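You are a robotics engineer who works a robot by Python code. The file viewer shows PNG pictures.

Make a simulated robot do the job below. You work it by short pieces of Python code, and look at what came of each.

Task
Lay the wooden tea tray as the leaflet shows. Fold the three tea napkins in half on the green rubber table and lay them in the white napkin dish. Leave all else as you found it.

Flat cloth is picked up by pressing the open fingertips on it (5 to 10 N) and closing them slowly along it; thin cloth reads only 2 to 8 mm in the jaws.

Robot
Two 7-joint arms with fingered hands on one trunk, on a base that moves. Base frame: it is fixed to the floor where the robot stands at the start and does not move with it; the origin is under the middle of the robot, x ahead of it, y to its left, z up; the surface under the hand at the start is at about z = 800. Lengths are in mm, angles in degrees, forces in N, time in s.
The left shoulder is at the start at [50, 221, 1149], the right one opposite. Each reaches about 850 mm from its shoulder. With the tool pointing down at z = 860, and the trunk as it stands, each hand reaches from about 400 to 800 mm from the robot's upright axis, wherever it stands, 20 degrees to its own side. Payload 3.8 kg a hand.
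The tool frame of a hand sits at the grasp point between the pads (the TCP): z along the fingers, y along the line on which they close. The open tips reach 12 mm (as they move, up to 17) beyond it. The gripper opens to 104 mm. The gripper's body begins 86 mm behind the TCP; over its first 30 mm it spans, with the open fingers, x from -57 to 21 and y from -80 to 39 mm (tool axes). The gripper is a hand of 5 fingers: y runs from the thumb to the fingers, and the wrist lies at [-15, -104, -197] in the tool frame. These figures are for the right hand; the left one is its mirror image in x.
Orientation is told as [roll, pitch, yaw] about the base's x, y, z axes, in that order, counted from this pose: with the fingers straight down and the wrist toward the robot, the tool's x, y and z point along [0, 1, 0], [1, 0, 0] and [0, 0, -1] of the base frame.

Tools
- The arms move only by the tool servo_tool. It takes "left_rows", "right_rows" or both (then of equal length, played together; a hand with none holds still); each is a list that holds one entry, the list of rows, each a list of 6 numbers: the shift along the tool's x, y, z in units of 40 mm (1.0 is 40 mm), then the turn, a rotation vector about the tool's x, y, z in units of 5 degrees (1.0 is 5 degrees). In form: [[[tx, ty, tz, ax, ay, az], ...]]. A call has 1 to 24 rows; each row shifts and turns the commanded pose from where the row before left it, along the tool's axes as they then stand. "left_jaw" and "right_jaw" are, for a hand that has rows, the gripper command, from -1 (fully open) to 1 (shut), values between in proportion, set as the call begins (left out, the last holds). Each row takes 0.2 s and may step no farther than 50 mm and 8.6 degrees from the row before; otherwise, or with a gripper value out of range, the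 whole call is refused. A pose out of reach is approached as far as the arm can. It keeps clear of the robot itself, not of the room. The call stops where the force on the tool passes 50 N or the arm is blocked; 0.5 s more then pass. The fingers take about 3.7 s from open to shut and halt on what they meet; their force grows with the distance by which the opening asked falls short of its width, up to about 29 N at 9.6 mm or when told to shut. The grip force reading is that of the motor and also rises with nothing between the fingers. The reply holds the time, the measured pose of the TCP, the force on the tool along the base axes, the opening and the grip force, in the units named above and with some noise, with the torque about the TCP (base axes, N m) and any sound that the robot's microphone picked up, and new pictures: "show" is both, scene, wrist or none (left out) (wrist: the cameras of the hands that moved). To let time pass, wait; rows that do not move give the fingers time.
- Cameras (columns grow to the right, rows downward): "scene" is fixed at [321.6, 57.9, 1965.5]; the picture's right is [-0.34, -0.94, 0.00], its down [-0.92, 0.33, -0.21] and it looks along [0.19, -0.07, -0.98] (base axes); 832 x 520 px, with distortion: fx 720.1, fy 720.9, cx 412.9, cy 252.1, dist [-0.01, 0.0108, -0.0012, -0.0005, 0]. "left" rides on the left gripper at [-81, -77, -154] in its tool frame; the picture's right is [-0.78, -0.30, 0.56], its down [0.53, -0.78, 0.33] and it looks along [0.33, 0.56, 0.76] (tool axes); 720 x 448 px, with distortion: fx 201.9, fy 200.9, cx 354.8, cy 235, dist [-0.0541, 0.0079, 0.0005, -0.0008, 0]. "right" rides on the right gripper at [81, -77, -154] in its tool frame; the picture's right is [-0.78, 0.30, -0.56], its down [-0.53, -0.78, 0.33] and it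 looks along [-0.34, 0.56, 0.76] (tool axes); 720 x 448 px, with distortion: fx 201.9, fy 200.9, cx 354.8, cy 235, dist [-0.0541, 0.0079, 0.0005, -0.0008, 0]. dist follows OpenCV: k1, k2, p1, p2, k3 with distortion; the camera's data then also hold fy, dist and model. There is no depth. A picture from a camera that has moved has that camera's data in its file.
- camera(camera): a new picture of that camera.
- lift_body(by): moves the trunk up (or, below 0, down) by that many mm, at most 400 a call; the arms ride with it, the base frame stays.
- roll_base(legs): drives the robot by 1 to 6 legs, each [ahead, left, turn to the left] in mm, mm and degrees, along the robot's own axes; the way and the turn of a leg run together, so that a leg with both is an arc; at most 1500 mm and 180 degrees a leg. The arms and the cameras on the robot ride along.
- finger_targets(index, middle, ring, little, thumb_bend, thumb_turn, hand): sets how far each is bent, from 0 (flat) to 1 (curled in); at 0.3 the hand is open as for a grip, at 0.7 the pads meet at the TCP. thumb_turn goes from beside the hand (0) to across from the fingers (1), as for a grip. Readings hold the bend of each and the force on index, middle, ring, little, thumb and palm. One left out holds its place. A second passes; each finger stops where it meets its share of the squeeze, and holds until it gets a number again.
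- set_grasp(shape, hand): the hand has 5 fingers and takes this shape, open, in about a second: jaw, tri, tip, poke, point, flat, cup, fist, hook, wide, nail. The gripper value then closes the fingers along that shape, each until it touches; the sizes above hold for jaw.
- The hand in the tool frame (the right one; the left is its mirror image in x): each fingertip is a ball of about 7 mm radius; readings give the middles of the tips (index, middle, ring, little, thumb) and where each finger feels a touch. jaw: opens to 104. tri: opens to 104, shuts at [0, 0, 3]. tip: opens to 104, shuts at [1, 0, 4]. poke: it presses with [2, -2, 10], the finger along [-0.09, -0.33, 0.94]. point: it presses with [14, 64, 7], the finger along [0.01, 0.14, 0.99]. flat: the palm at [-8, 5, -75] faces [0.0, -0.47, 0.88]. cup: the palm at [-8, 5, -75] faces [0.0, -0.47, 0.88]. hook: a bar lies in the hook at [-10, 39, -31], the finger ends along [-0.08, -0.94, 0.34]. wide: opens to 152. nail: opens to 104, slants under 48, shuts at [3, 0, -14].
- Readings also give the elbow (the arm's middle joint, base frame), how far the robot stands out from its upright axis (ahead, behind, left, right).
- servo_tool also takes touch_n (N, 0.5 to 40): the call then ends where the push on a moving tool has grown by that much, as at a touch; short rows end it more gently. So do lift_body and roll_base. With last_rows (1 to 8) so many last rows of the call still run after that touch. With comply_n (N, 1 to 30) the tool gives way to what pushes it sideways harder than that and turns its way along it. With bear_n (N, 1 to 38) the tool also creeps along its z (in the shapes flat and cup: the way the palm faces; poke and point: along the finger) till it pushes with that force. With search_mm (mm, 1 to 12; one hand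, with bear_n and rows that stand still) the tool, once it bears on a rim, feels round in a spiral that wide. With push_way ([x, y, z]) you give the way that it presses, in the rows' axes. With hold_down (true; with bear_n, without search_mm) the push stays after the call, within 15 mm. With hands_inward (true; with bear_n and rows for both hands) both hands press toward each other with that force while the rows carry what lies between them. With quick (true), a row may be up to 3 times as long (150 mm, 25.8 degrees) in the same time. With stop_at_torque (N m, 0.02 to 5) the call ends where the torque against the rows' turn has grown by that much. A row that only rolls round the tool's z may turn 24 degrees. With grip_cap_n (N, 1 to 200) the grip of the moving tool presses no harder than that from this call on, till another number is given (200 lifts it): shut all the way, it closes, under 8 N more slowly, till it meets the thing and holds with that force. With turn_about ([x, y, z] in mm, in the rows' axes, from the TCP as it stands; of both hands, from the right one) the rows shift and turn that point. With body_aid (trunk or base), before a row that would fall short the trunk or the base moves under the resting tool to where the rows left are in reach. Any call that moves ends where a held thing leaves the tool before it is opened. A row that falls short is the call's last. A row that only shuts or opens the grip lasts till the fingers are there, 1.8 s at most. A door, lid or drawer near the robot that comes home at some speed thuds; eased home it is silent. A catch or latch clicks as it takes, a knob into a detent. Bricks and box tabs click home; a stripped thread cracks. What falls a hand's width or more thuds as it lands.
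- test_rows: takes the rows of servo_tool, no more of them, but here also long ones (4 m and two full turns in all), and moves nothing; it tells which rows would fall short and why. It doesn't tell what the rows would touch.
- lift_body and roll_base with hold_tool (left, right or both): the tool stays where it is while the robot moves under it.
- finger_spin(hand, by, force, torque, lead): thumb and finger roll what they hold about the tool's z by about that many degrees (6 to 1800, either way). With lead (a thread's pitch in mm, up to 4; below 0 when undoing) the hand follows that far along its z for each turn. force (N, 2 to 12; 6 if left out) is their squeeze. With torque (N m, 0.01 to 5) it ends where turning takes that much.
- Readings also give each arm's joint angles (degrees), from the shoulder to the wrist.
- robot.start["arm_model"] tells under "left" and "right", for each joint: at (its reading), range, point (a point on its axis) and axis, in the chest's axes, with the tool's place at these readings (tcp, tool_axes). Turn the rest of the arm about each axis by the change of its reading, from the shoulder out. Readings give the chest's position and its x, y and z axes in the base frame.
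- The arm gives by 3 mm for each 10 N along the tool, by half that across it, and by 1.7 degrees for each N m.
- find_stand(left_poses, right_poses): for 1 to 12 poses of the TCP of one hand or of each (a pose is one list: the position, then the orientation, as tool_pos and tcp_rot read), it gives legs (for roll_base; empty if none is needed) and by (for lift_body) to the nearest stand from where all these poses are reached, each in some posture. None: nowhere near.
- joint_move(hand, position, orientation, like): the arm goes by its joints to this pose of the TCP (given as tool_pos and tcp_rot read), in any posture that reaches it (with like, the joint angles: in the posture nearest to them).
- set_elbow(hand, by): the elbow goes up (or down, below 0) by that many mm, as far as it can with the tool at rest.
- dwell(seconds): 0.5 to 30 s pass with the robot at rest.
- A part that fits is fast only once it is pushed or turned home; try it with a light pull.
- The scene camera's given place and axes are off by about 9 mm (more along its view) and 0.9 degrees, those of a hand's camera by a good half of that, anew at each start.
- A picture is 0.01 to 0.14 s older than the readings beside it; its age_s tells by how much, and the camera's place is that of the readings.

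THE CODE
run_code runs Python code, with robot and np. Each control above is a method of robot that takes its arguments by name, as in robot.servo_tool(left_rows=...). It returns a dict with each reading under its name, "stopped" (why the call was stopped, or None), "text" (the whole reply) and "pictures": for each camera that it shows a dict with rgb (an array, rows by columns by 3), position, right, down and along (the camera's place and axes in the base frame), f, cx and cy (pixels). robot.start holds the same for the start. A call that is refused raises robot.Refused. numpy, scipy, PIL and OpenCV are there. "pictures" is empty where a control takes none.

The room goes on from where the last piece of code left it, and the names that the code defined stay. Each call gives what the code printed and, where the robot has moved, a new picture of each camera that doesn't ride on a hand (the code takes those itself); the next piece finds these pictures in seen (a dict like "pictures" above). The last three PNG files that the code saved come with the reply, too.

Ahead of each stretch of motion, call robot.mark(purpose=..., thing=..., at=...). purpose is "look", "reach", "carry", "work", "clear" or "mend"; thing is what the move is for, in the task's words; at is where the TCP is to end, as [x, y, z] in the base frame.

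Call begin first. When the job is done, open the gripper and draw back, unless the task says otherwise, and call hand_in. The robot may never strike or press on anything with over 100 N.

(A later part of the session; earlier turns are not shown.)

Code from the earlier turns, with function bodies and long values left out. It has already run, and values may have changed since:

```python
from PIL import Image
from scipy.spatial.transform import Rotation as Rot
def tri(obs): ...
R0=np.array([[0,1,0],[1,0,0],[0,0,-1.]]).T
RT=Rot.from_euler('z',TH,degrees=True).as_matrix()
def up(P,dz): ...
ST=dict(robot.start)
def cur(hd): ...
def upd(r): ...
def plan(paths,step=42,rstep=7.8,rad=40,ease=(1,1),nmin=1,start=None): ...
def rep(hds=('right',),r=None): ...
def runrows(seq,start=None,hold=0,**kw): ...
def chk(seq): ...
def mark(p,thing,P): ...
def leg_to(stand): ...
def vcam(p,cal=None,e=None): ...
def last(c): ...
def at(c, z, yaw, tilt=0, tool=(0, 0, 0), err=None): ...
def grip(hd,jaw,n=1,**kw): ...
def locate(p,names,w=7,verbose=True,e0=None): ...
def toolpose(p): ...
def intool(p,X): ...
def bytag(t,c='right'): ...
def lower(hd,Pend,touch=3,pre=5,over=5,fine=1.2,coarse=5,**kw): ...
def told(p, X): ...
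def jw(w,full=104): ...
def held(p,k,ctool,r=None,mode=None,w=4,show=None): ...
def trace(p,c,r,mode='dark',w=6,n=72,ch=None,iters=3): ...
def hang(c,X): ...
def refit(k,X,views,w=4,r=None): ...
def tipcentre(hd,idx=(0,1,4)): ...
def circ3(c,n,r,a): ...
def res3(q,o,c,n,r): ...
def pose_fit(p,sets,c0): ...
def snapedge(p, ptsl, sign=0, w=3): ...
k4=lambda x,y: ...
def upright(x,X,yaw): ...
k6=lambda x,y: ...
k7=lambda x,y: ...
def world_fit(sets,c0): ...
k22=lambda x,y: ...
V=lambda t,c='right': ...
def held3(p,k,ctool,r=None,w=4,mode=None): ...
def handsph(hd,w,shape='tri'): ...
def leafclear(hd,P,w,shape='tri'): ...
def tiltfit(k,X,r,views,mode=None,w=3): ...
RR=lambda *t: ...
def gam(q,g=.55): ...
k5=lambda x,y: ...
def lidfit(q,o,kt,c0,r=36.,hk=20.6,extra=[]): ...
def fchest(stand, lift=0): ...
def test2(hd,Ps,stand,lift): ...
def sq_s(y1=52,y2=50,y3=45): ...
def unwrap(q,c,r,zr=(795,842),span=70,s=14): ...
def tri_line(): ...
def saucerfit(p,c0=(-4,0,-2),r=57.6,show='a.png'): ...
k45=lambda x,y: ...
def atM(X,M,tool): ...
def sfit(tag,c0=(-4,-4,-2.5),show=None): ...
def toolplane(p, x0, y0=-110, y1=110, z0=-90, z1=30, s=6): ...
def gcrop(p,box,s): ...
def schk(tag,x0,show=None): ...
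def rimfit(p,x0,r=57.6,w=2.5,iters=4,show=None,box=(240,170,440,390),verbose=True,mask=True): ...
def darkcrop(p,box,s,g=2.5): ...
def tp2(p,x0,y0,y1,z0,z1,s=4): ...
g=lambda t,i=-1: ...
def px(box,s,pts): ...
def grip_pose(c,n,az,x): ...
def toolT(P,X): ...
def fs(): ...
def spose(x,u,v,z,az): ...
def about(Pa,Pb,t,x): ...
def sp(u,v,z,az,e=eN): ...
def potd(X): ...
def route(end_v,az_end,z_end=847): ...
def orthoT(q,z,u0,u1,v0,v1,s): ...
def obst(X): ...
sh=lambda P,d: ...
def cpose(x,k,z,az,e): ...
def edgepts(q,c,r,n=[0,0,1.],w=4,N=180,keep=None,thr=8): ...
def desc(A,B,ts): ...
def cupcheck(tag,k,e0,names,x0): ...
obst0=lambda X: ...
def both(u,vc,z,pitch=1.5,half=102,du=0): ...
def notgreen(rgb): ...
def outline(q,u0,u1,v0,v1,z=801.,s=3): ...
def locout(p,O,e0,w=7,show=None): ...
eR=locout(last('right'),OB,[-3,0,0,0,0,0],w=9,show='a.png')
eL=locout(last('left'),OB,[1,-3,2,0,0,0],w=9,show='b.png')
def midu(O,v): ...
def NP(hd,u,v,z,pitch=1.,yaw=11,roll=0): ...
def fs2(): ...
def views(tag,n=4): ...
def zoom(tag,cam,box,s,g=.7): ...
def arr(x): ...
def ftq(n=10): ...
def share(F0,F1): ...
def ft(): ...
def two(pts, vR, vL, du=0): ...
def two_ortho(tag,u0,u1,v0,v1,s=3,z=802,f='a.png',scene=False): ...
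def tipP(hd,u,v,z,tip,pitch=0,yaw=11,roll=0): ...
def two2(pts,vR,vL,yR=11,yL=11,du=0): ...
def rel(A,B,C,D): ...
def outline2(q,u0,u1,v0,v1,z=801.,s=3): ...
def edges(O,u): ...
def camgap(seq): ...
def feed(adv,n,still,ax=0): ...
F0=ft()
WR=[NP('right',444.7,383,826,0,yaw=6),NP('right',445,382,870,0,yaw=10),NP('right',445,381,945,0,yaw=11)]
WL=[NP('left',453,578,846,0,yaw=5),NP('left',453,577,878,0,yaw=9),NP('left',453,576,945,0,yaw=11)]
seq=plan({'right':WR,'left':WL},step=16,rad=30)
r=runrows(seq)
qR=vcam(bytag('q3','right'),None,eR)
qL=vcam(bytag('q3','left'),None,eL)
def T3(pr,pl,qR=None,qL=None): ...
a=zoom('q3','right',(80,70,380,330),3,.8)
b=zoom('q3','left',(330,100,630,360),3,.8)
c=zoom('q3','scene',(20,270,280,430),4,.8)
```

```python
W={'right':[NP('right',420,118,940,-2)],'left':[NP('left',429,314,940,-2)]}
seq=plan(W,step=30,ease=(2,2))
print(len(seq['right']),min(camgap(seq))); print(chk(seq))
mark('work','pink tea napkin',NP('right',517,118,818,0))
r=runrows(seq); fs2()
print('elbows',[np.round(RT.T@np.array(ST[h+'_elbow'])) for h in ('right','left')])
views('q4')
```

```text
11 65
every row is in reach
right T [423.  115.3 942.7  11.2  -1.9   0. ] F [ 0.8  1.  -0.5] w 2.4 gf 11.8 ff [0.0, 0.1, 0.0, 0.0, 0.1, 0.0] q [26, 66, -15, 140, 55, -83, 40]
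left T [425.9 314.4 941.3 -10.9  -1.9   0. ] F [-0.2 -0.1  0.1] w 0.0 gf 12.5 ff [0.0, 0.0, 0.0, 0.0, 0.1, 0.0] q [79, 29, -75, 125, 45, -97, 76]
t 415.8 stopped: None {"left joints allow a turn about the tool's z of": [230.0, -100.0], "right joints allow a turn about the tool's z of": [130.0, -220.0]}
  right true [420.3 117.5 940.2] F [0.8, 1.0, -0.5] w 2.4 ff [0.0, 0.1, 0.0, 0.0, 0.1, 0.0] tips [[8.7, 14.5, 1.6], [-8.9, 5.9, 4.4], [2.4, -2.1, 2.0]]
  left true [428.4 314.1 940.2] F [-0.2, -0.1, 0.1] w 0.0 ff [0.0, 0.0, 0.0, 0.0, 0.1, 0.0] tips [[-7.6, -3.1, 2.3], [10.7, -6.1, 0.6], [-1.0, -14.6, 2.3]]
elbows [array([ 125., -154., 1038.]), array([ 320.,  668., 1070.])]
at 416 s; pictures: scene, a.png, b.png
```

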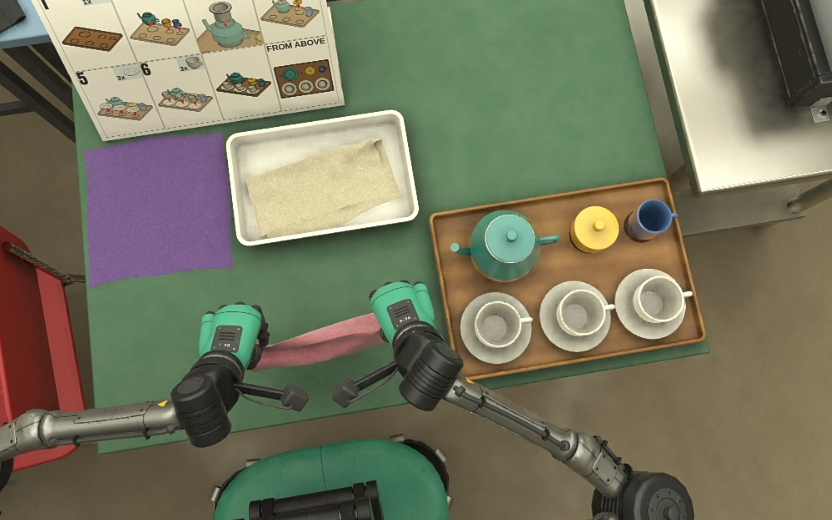

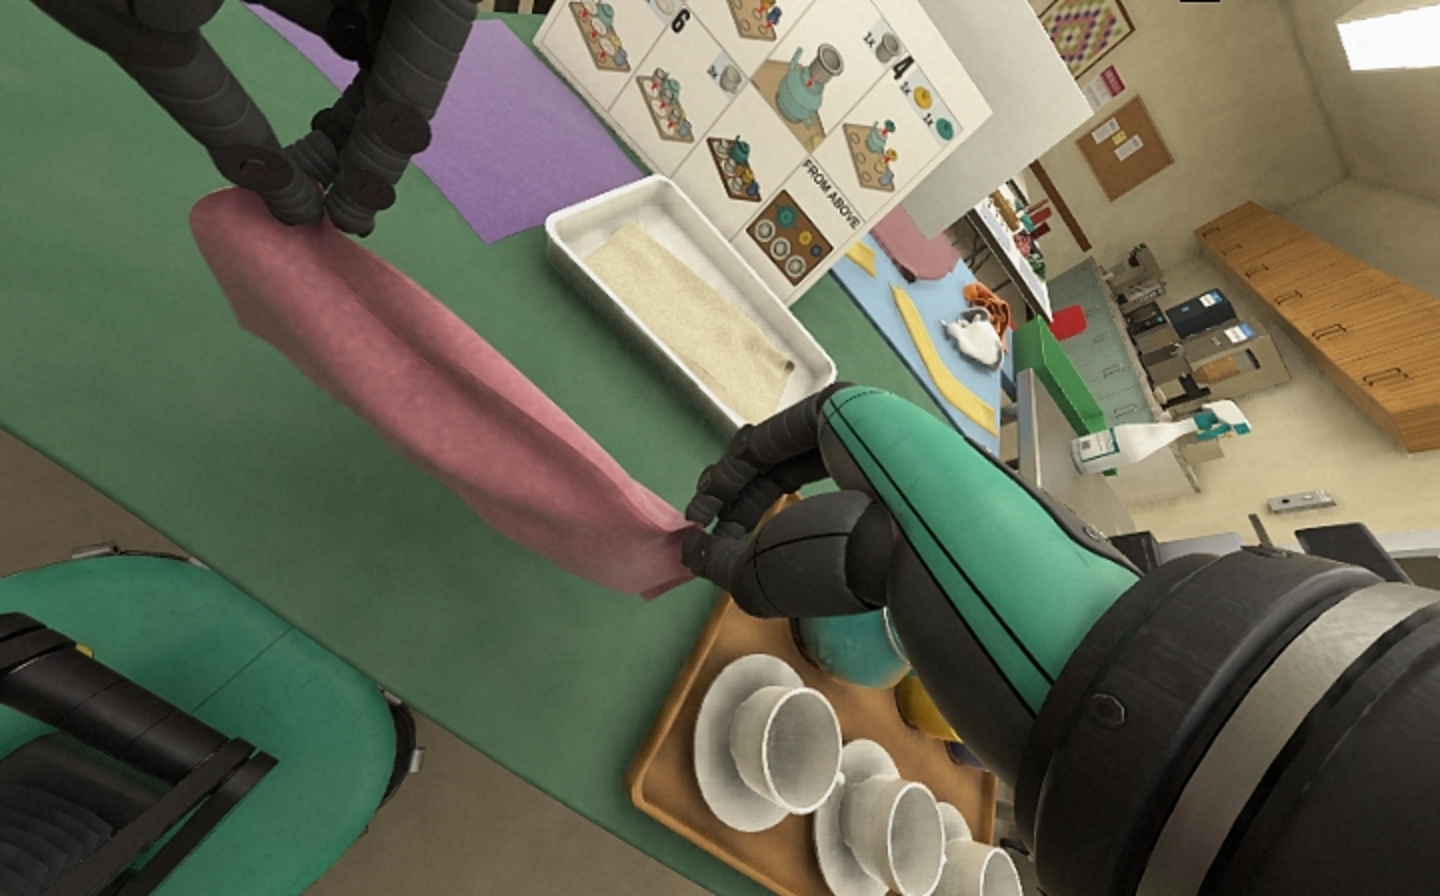

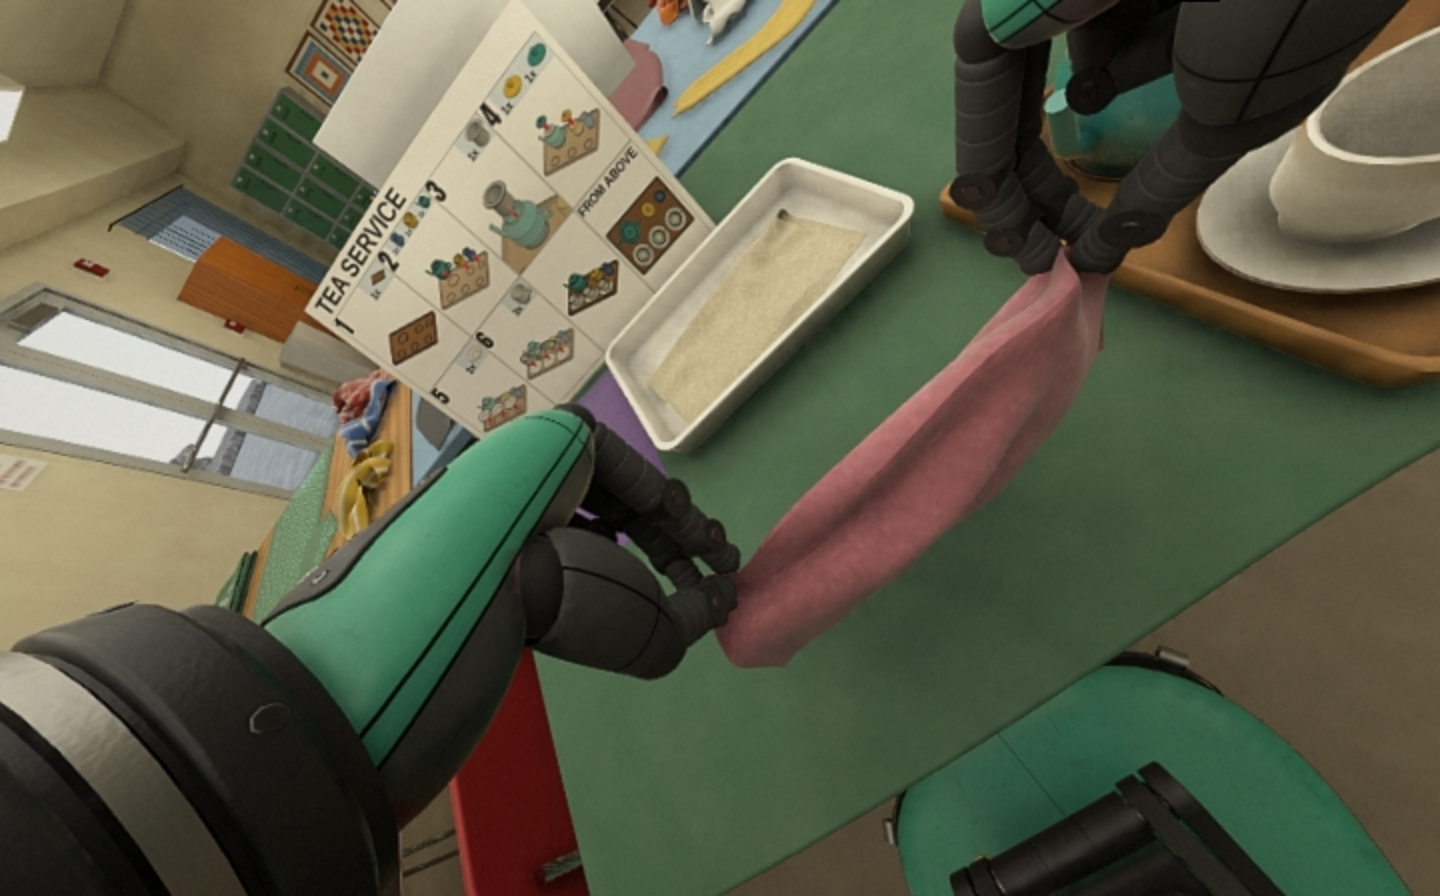

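```python
pts=[(421,916,-2),(450,892,-1),(488,854,0),(513,827,0),(522,819,0)]
W={'right':[NP('right',u,118,z,p) for u,z,p in pts],'left':[NP('left',u+9,314,z,p) for u,z,p in pts]}
seq=plan(W,step=14,rad=25)
print(len(seq['right']),min(camgap(seq))); print(chk(seq))
mark('work','pink tea napkin',W['right'][-1])
r=runrows(seq); fs2()
views('q5'); two_ortho('q5',380,590,60,370,s=3,z=803,f='c.png')
```

```text
14 65
every row is in reach
right T [524.7 115.1 822.3  10.7  -0.1  -0. ] F [0.1 0.7 0.7] w 2.4 gf 12.2 ff [0.0, 0.0, 0.0, 0.0, 0.1, 0.0] q [29, 50, -31, 114, 37, -69, 30]
left T [528.2 313.2 820.3 -11.4  -0.2  -0.1] F [ 0.2 -0.1  0.6] w 0.0 gf 11.9 ff [0.1, 0.0, 0.1, 0.1, 0.1, 0.0] q [72, 26, -83, 101, 33, -74, 67]
t 419.5 stopped: None {"left joints allow a turn about the tool's z of": [140.0, -130.0], "right joints allow a turn about the tool's z of": [70.0, -190.0]}
  right true [522.  117.3 819.8] F [0.1, 0.7, 0.7] w 2.4 ff [0.0, 0.0, 0.0, 0.0, 0.1, 0.0] tips [[8.7, 14.5, 1.6], [-8.9, 5.9, 4.4], [2.4, -2.1, 2.0]]
  left true [530.7 312.9 819.2] F [0.2, -0.1, 0.6] w 0.0 ff [0.1, 0.0, 0.1, 0.1, 0.1, 0.0] tips [[-7.6, -3.1, 2.3], [10.7, -6.1, 0.6], [-1.0, -14.6, 2.3]]
at 420 s; pictures: scene, a.png, b.png, c.png
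```

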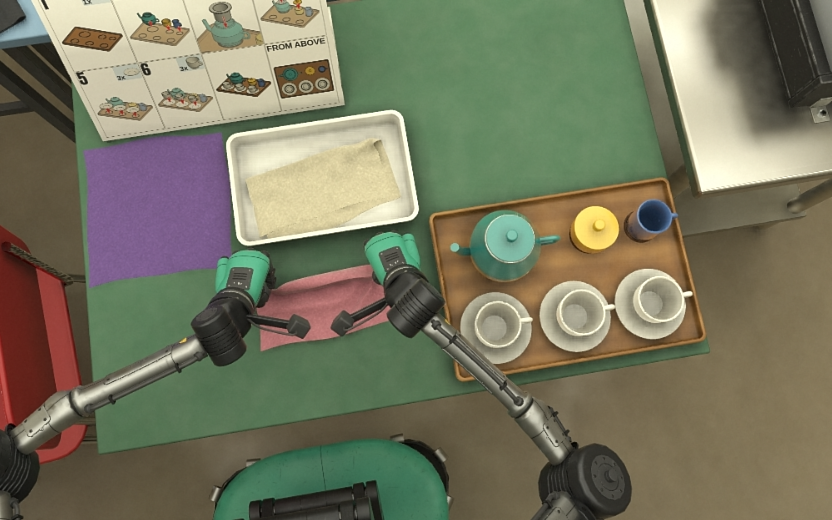

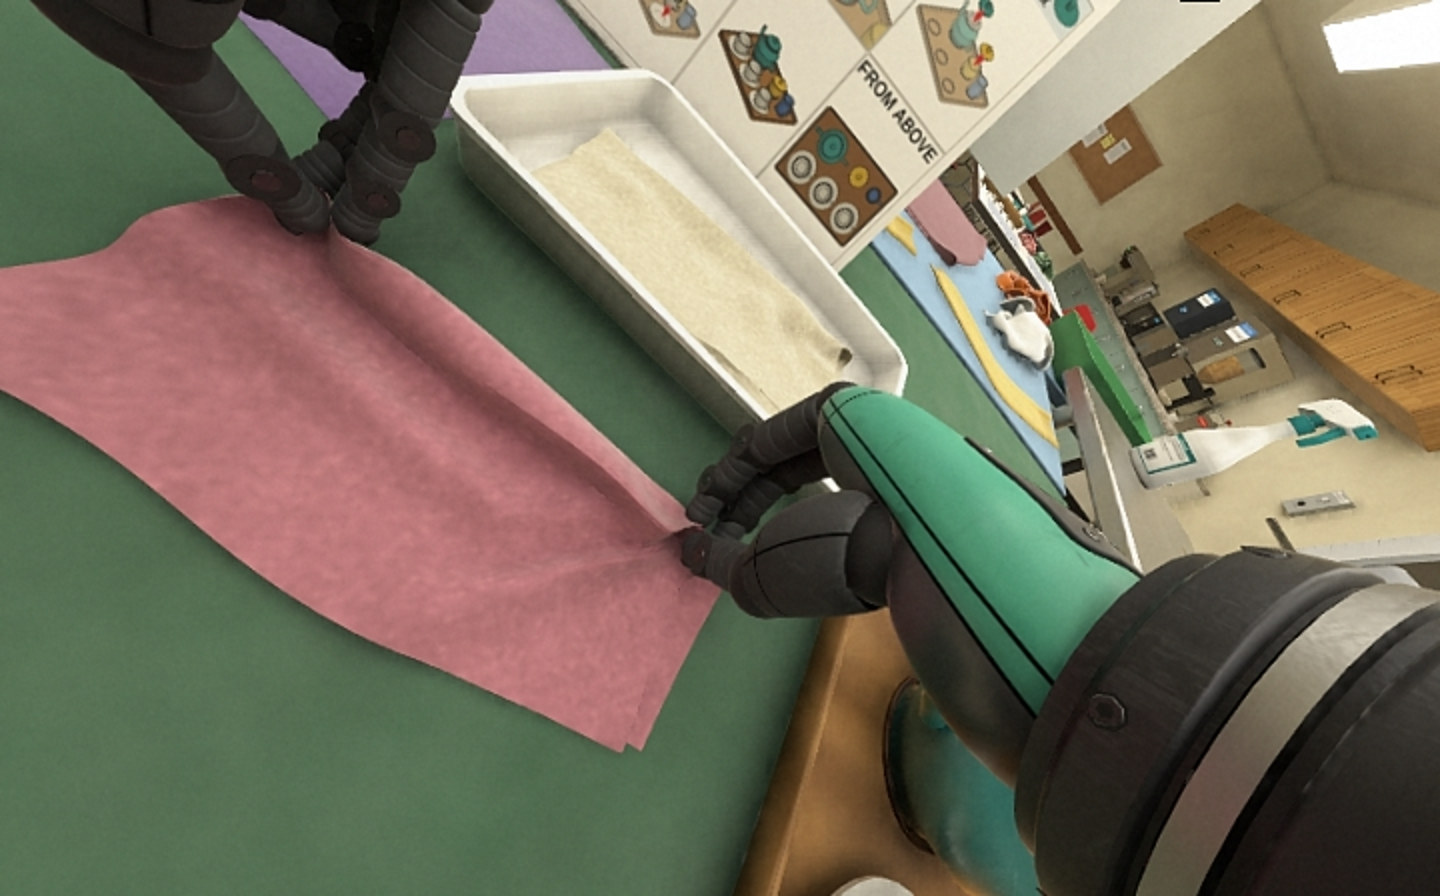

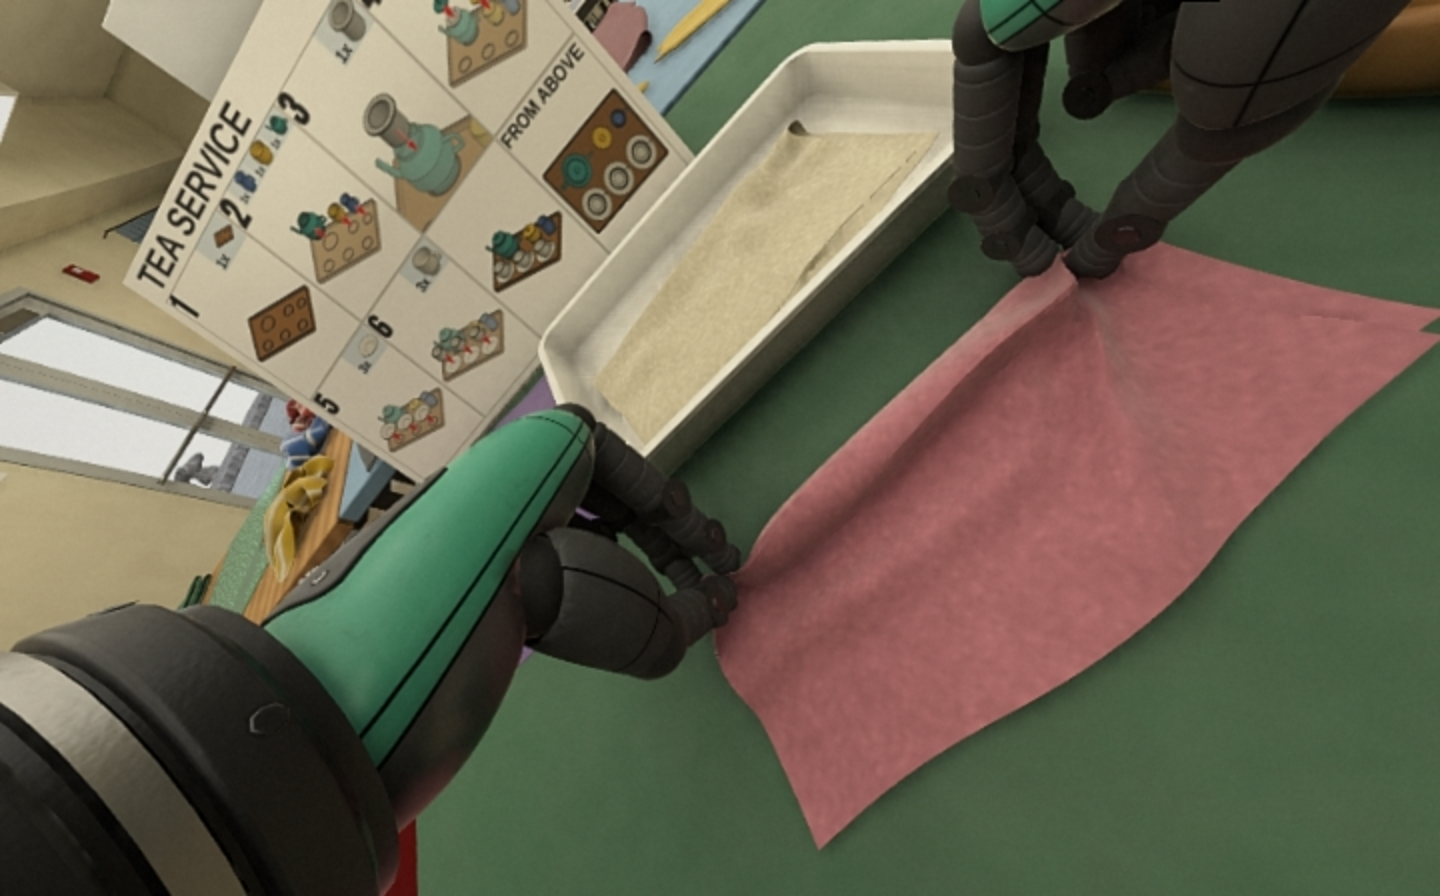

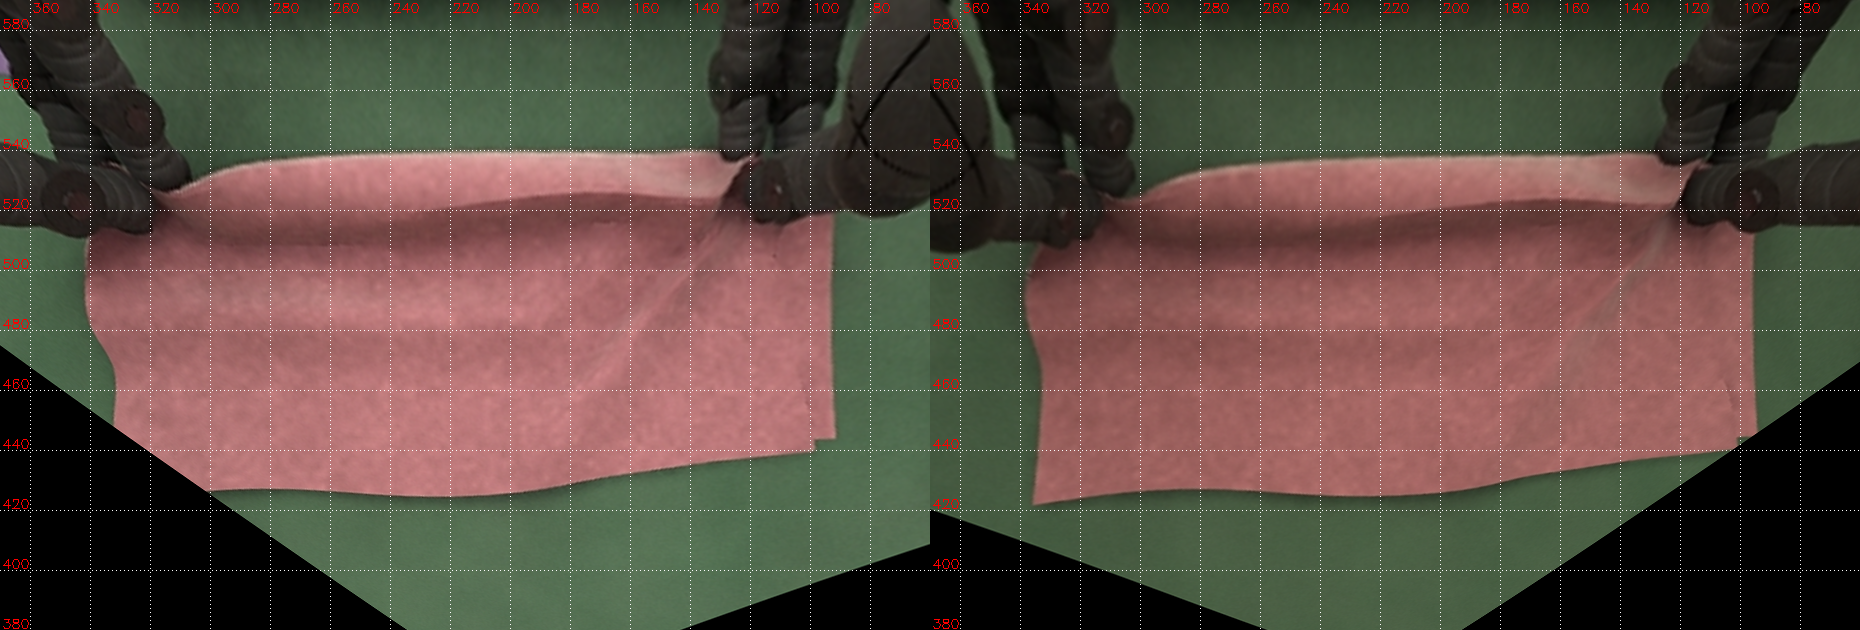

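```python
pts=[(526,850,0,117),(540,905,0,113),(572,958,0,105),(605,972,0,100),(628,962,0,99)]
W={'right':[NP('right',u,v,z,p) for u,z,p,v in pts],'left':[NP('left',u+8,v+196,z,p) for u,z,p,v in pts]}
seq=plan(W,step=18,rad=30)
pts2=[(628,928,0),(655,900,0),(690,863,1),(714,837,1),(722,829,1)]
W2={'right':[NP('right',u,99,z,p) for u,z,p in pts2],'left':[NP('left',u+8,295,z,p) for u,z,p in pts2]}
seq2=plan(W2,step=14,rad=25,start={h:W[h][-1] for h in W})
print(len(seq['right']),len(seq2['right']),min(camgap(seq))); t=chk({h:seq[h]+seq2[h] for h in seq}); print(t)
assert 'would fall short' not in t
mark('carry','pink tea napkin',W2['right'][-1])
r=runrows(seq); fs2()
views('q6')
```

```text
14 14 67
every row is in reach
right T [630.6  97.6 964.3  11.1   0.3   0. ] F [ 0.5  0.6 -0.2] w 2.4 gf 11.9 ff [0.0, 0.0, 0.0, 0.0, 0.0, 0.0] q [58, 39, -31, 93, 46, -83, 16]
left T [633.5 296.2 962.8 -10.8   0.3  -0.1] F [0.  0.3 0.2] w 0.0 gf 12.2 ff [0.0, 0.0, 0.1, 0.0, 0.0, 0.1] q [86, 14, -72, 78, 48, -77, 50]
t 423.0 stopped: None {"left joints allow a turn about the tool's z of": [80.0, -70.0], "right joints allow a turn about the tool's z of": [70.0, -90.0]}
  right true [627.8  99.8 961.8] F [0.5, 0.6, -0.2] w 2.4 ff [0.0, 0.0, 0.0, 0.0, 0.0, 0.0] tips [[8.7, 14.5, 1.6], [-8.9, 5.9, 4.4], [2.4, -2.1, 2.0]]
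  left true [636.  295.9 961.7] F [0.0, 0.3, 0.2] w 0.0 ff [0.0, 0.0, 0.1, 0.0, 0.0, 0.1] tips [[-7.6, -3.1, 2.3], [10.7, -6.1, 0.6], [-1.0, -14.6, 2.3]]
at 423 s; pictures: scene, a.png, b.png
```

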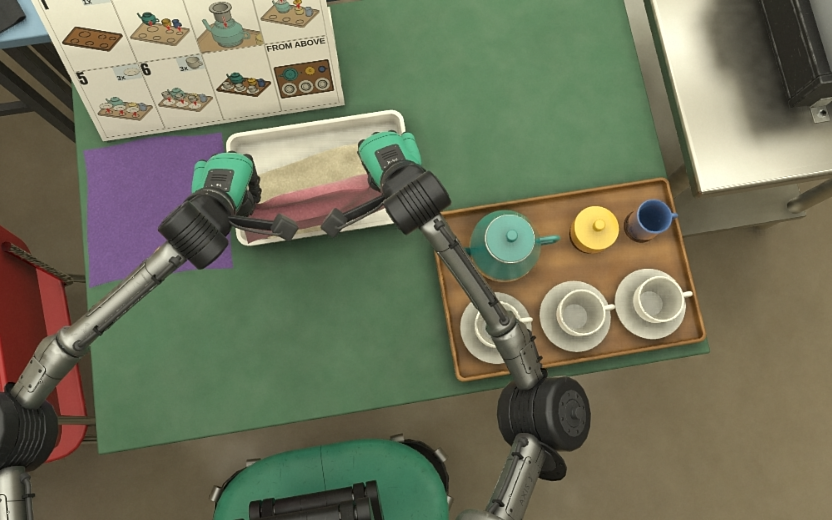

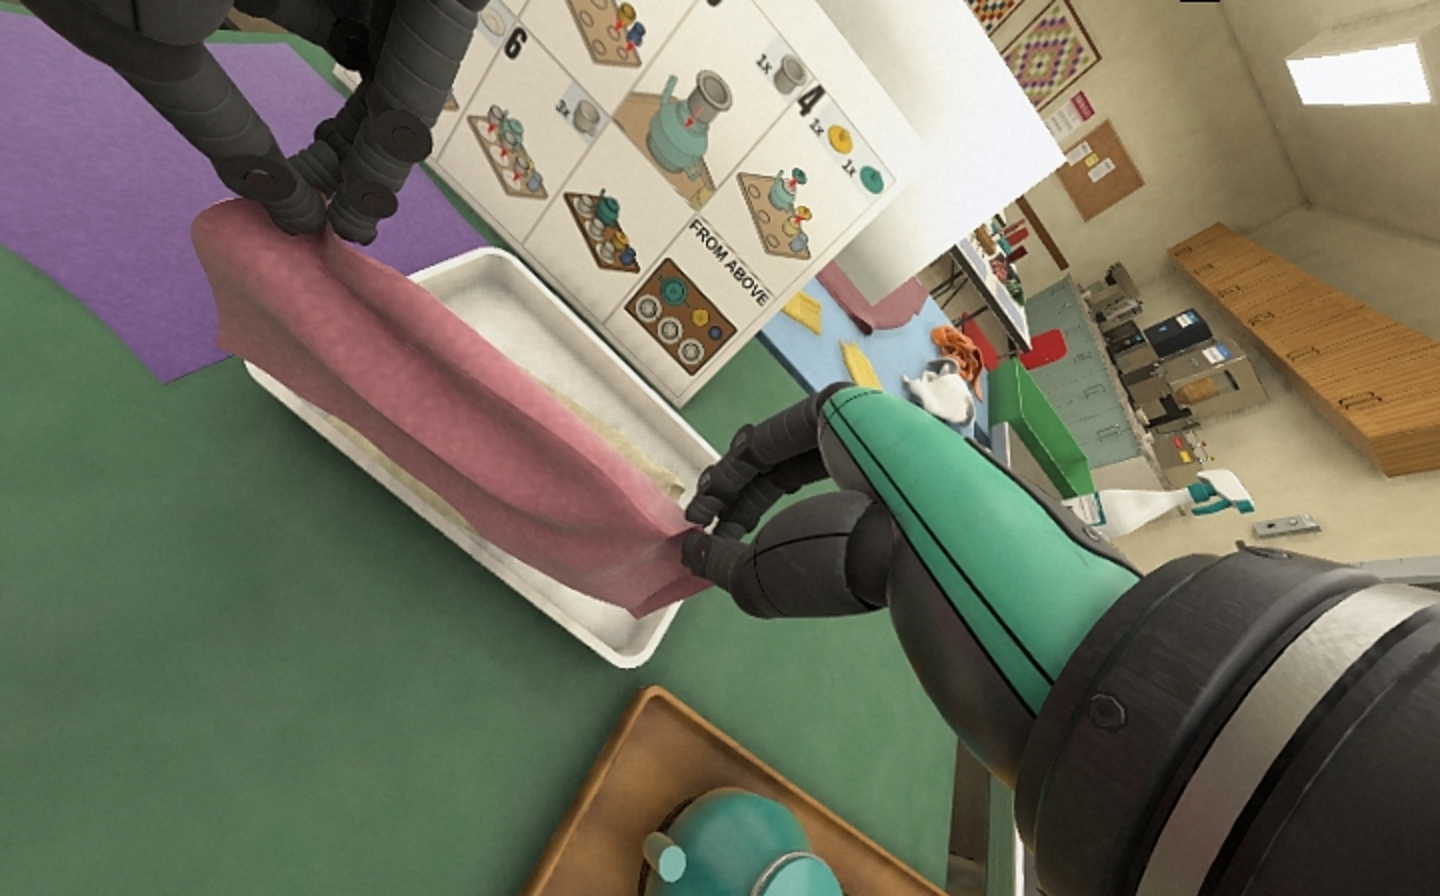

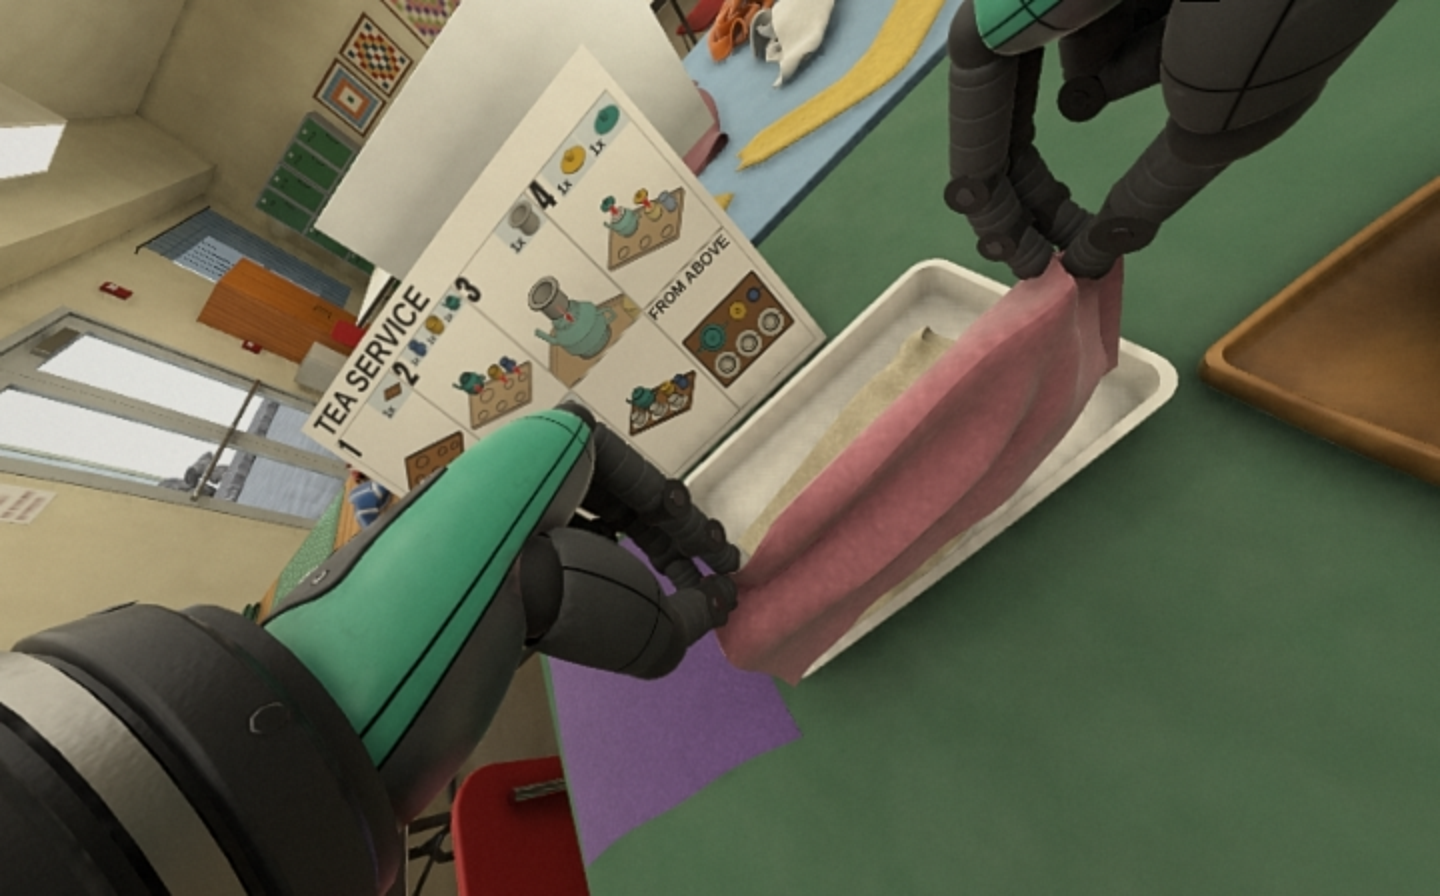

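```python
qR=vcam(bytag('q6','right'),None,eR); qL=vcam(bytag('q6','left'),None,eL)
T3((219,344),(797,685),qR,qL); T3((637,617),(1117,366),qR,qL)
pts2=[(633,930,0),(657,900,0),(690,863,1),(714,837,1),(723,829,1)]
W2={'right':[NP('right',u,99,z,p) for u,z,p in pts2],'left':[NP('left',u+8,295,z,p) for u,z,p in pts2]}
seq2=plan(W2,step=14,rad=25)
t=chk(seq2); print(t); assert 'would fall short' not in t
r=runrows(seq2); fs2()
views('q7'); two_ortho('q7',580,800,40,350,s=3,z=810,f='c.png')
```

```text
[583.9 318.  881.4] [array([ 0.1, -0. ]), array([0., 0.])]
[618.5  72.7 852.1] [array([ 0.5, -0.5]), array([0.6, 0.6])]
every row is in reach
right T [725.4  96.7 830.9  11.1   0.8  -0.2] F [0.5 0.8 0. ] w 2.4 gf 11.7 ff [0.0, 0.0, 0.0, 0.0, 0.0, 0.0] q [62, 24, -36, 55, 41, -59, 2]
left T [728.1 295.5 830.5 -10.9   0.7   0. ] F [ 0.1 -0.1  0.3] w 0.0 gf 11.8 ff [0.1, 0.0, 0.1, 0.1, 0.0, 0.1] q [83, -8, -78, 25, 54, -48, 30]
t 426.2 stopped: None {"left joints allow a turn about the tool's z of": [20.0, -10.0], "right joints allow a turn about the tool's z of": [70.0, -30.0]}
  right true [722.6  98.9 828.4] F [0.5, 0.8, 0.0] w 2.4 ff [0.0, 0.0, 0.0, 0.0, 0.0, 0.0] tips [[8.7, 14.5, 1.6], [-8.9, 5.9, 4.4], [2.4, -2.1, 2.0]]
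  left true [730.6 295.2 829.4] F [0.1, -0.1, 0.3] w 0.0 ff [0.1, 0.0, 0.1, 0.1, 0.0, 0.1] tips [[-7.6, -3.1, 2.3], [10.7, -6.1, 0.6], [-1.0, -14.6, 2.3]]
at 426 s; pictures: scene, a.png, b.png, c.png
```

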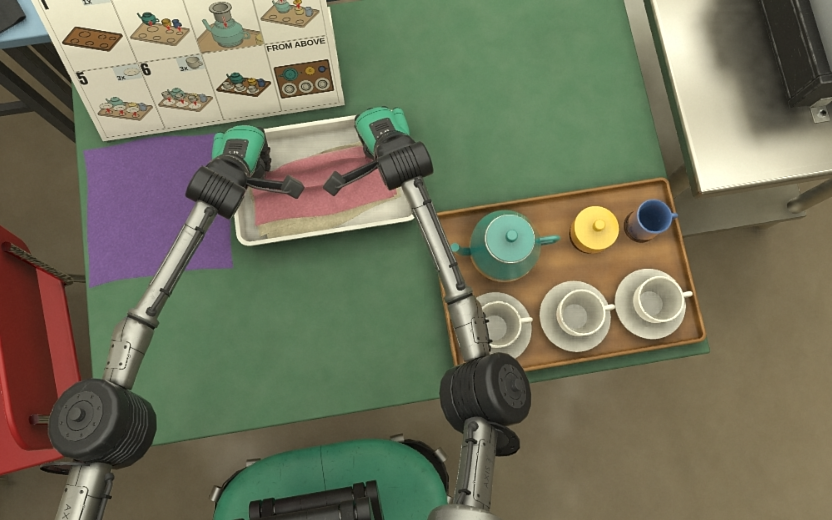

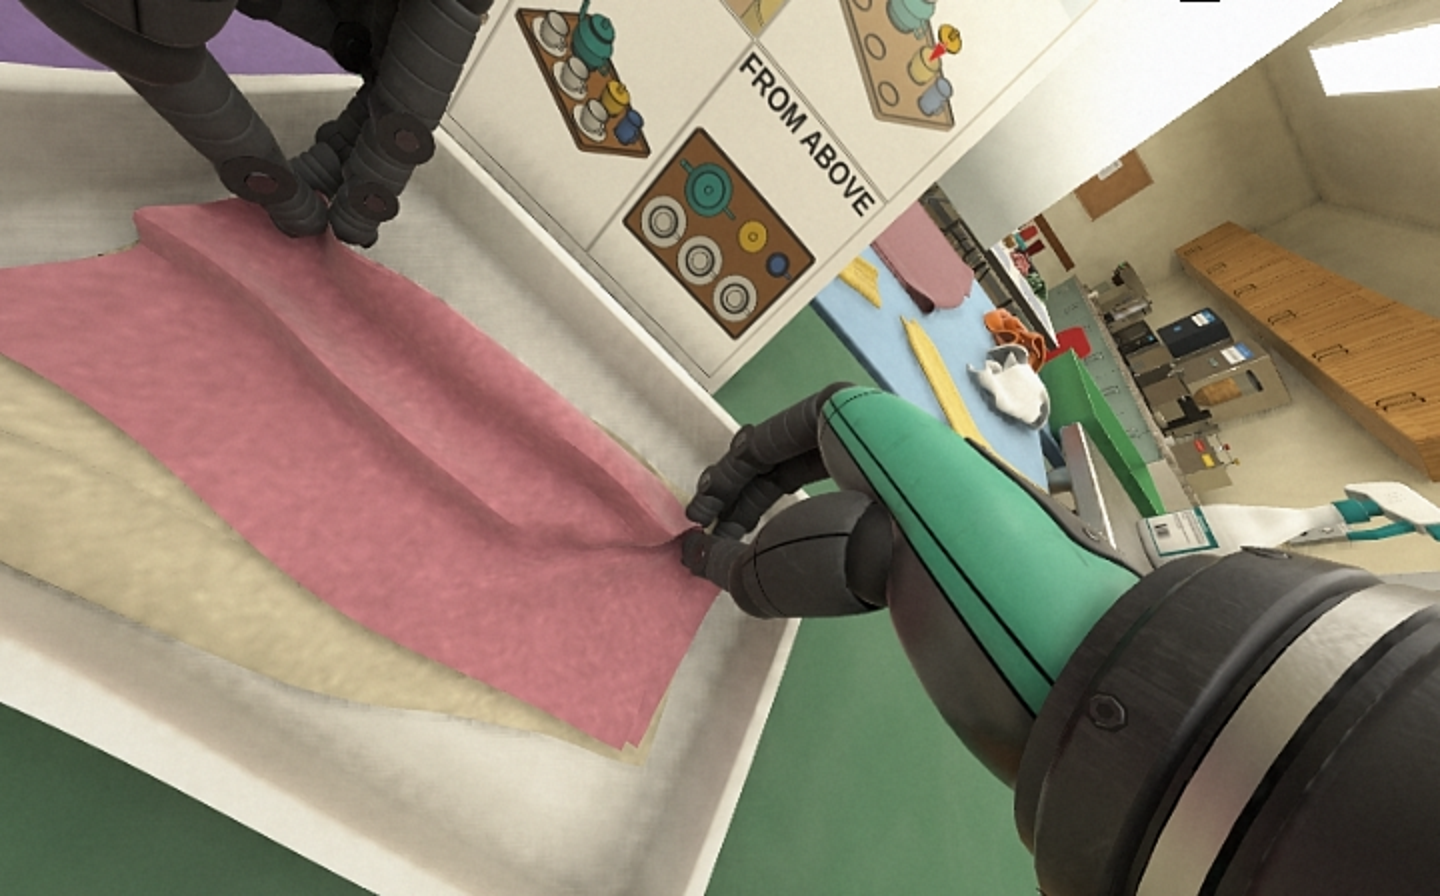

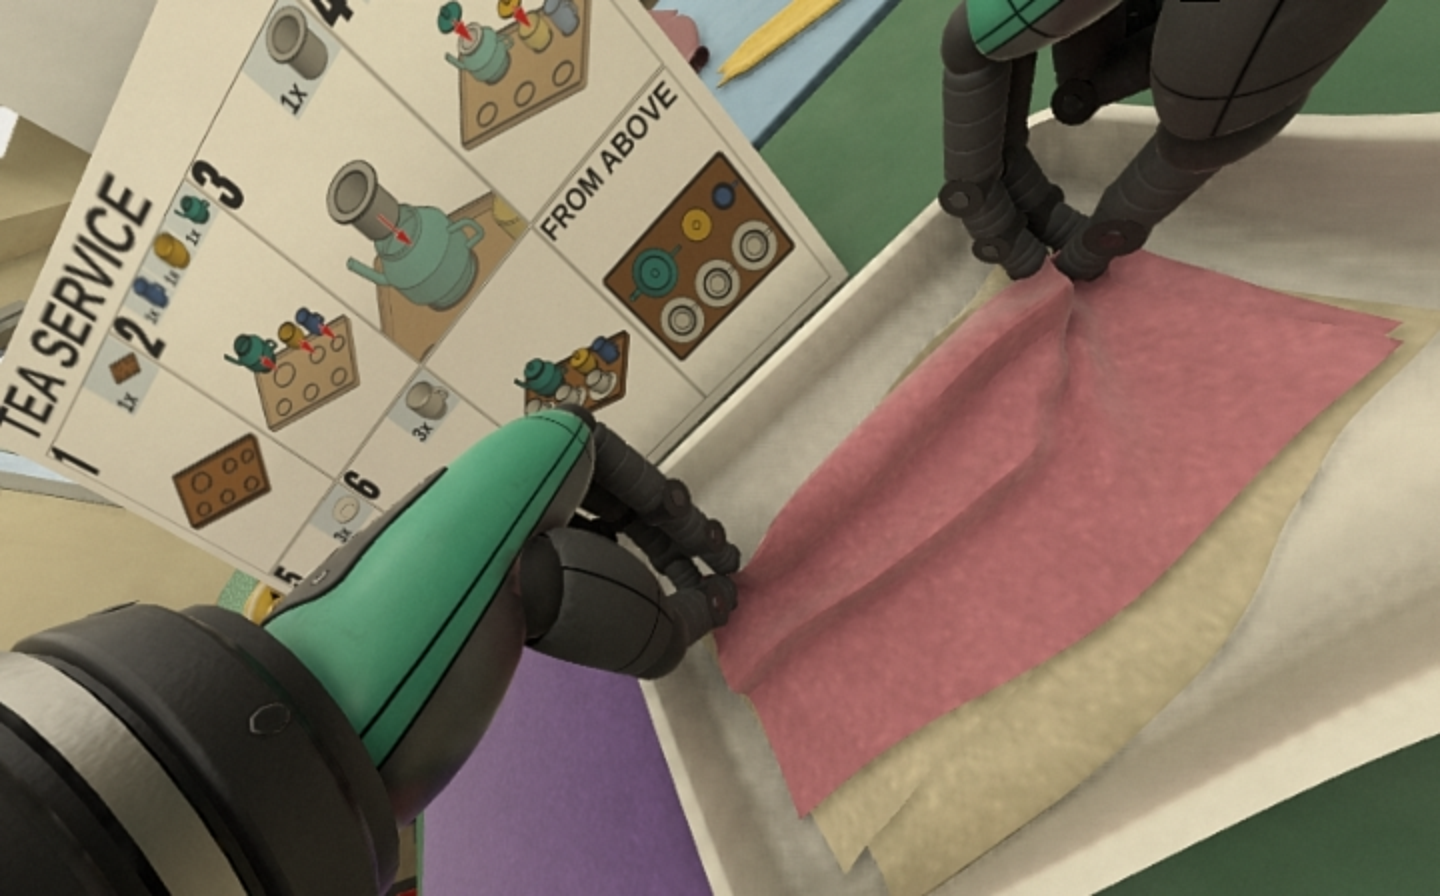

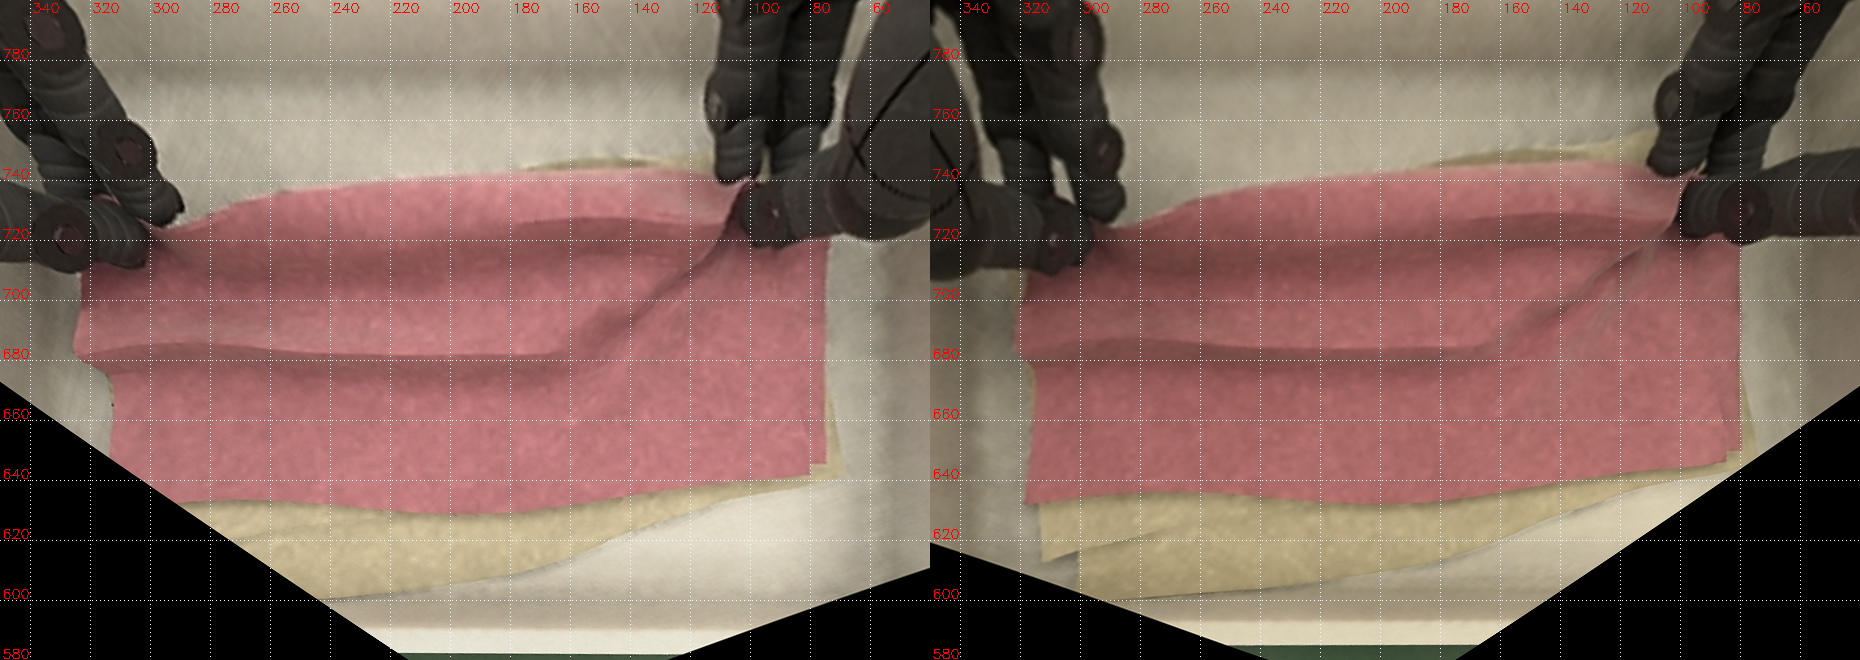

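```python
def pose6(P):
    a=Rot.from_matrix(P[1]@R0.T).as_euler('xyz',degrees=True); return [float(x) for x in np.r_[P[0],a]]
print(pose6(cur('right')),ST['right_tool_pos'],ST['right_tcp_rot'])
PRp=[NP('right',688,378,809,0,yaw=y) for y in (4,11)]; PLp=[NP('left',694,578,808,0,yaw=y) for y in (4,11)]
for a,b in zip(PRp,PLp):
    print(robot.find_stand(left_poses=[pose6(b)],right_poses=[pose6(a)])['text'][:400])
    print(chk({'right':[up(cur('right'),50),up(a,60),a],'left':[up(cur('left'),50),up(b,60),b]}))
print('chest',{k:ST[k] for k in ST if 'chest' in k})
print(RT)
```

```text
[731.1, -32.0, 830.9, -0.19999999999999993, -0.7999999999999884, 1.0] [731.1, -32.0, 830.9] [-0.2, -0.8, 1.0]
legs: [[75.0, 75.0, 0.0]]
by: 0.0
every row is in reach
legs: [[75.0, 75.0, 0.0]]
by: 0.0
every row is in reach
chest {'chest position': [80.2, 322.8, 1153.9], 'chest axes': [[0.9745, -0.176, -0.1393], [0.1778, 0.9841, 0.0], [0.1371, -0.0248, 0.9902]]}
[[ 1.   0.2  0. ]
 [-0.2  1.  -0. ]
 [-0.   0.   1. ]]
at 426 s; pictures: scene
```

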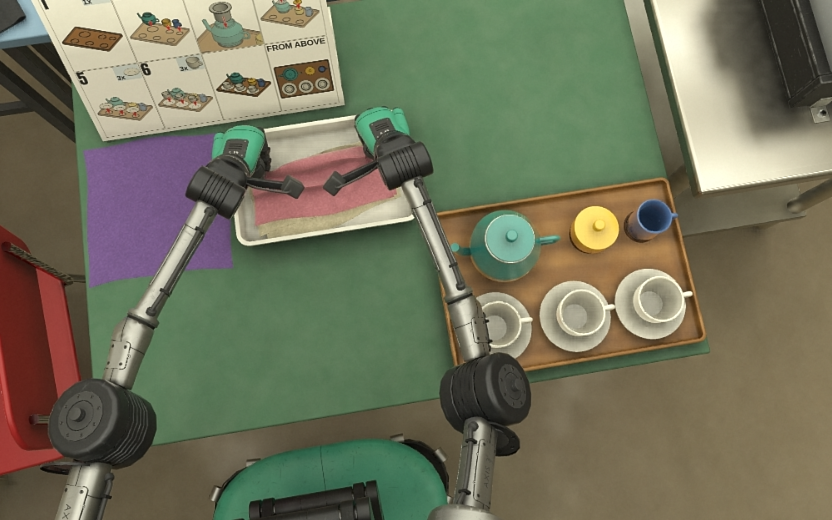

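```python
seq={}
for hd,u,v in (('right',723,99),('left',731,295)):
    A=cur(hd); B=NP(hd,u+4,v,831,2); C=NP(hd,u+2,v,850,2); D=NP(hd,u-14,v+12,884,1)
    seq[hd]=rel(A,B,C,D)
t=chk(seq); print(t); assert 'would fall short' not in t
mark('clear','pink tea napkin',seq['right'][-1])
r=runrows(seq,right_jaw=jw(31),left_jaw=jw(31)); fs2()
views('q8'); two_ortho('q8',580,800,40,350,s=3,z=810,f='c.png')
```

```text
every row is in reach
right T [712.1 108.1 886.6  11.1   1.2  -0.1] F [ 0.7  0.4 -0.1] w 32.6 gf 0.1 ff [0.0, 0.0, 0.1, 0.0, 0.0, 0.0] q [63, 26, -35, 66, 41, -68, 7]
left T [714.6 306.8 884.5 -11.1   1.2   0.1] F [0.1 0.2 0. ] w 30.8 gf 0.1 ff [0.0, 0.1, 0.0, 0.0, 0.0, 0.1] q [87, 4, -82, 47, 54, -57, 39]
t 428.5 stopped: None {"left joints allow a turn about the tool's z of": [40.0, -40.0], "right joints allow a turn about the tool's z of": [80.0, -50.0]}
  right true [709.3 110.3 884.1] F [0.7, 0.4, -0.1] w 32.6 ff [0.0, 0.0, 0.1, 0.0, 0.0, 0.0] tips [[7.9, 22.6, 3.6], [-9.2, 23.0, 4.1], [-0.1, -23.7, 2.9]]
  left true [717.1 306.5 883.4] F [0.1, 0.2, 0.0] w 30.8 ff [0.0, 0.1, 0.0, 0.0, 0.0, 0.1] tips [[-8.9, 22.2, 4.1], [9.1, 22.7, 3.7], [0.1, -23.1, 3.1]]
at 428 s; pictures: scene, a.png, b.png, c.png
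```

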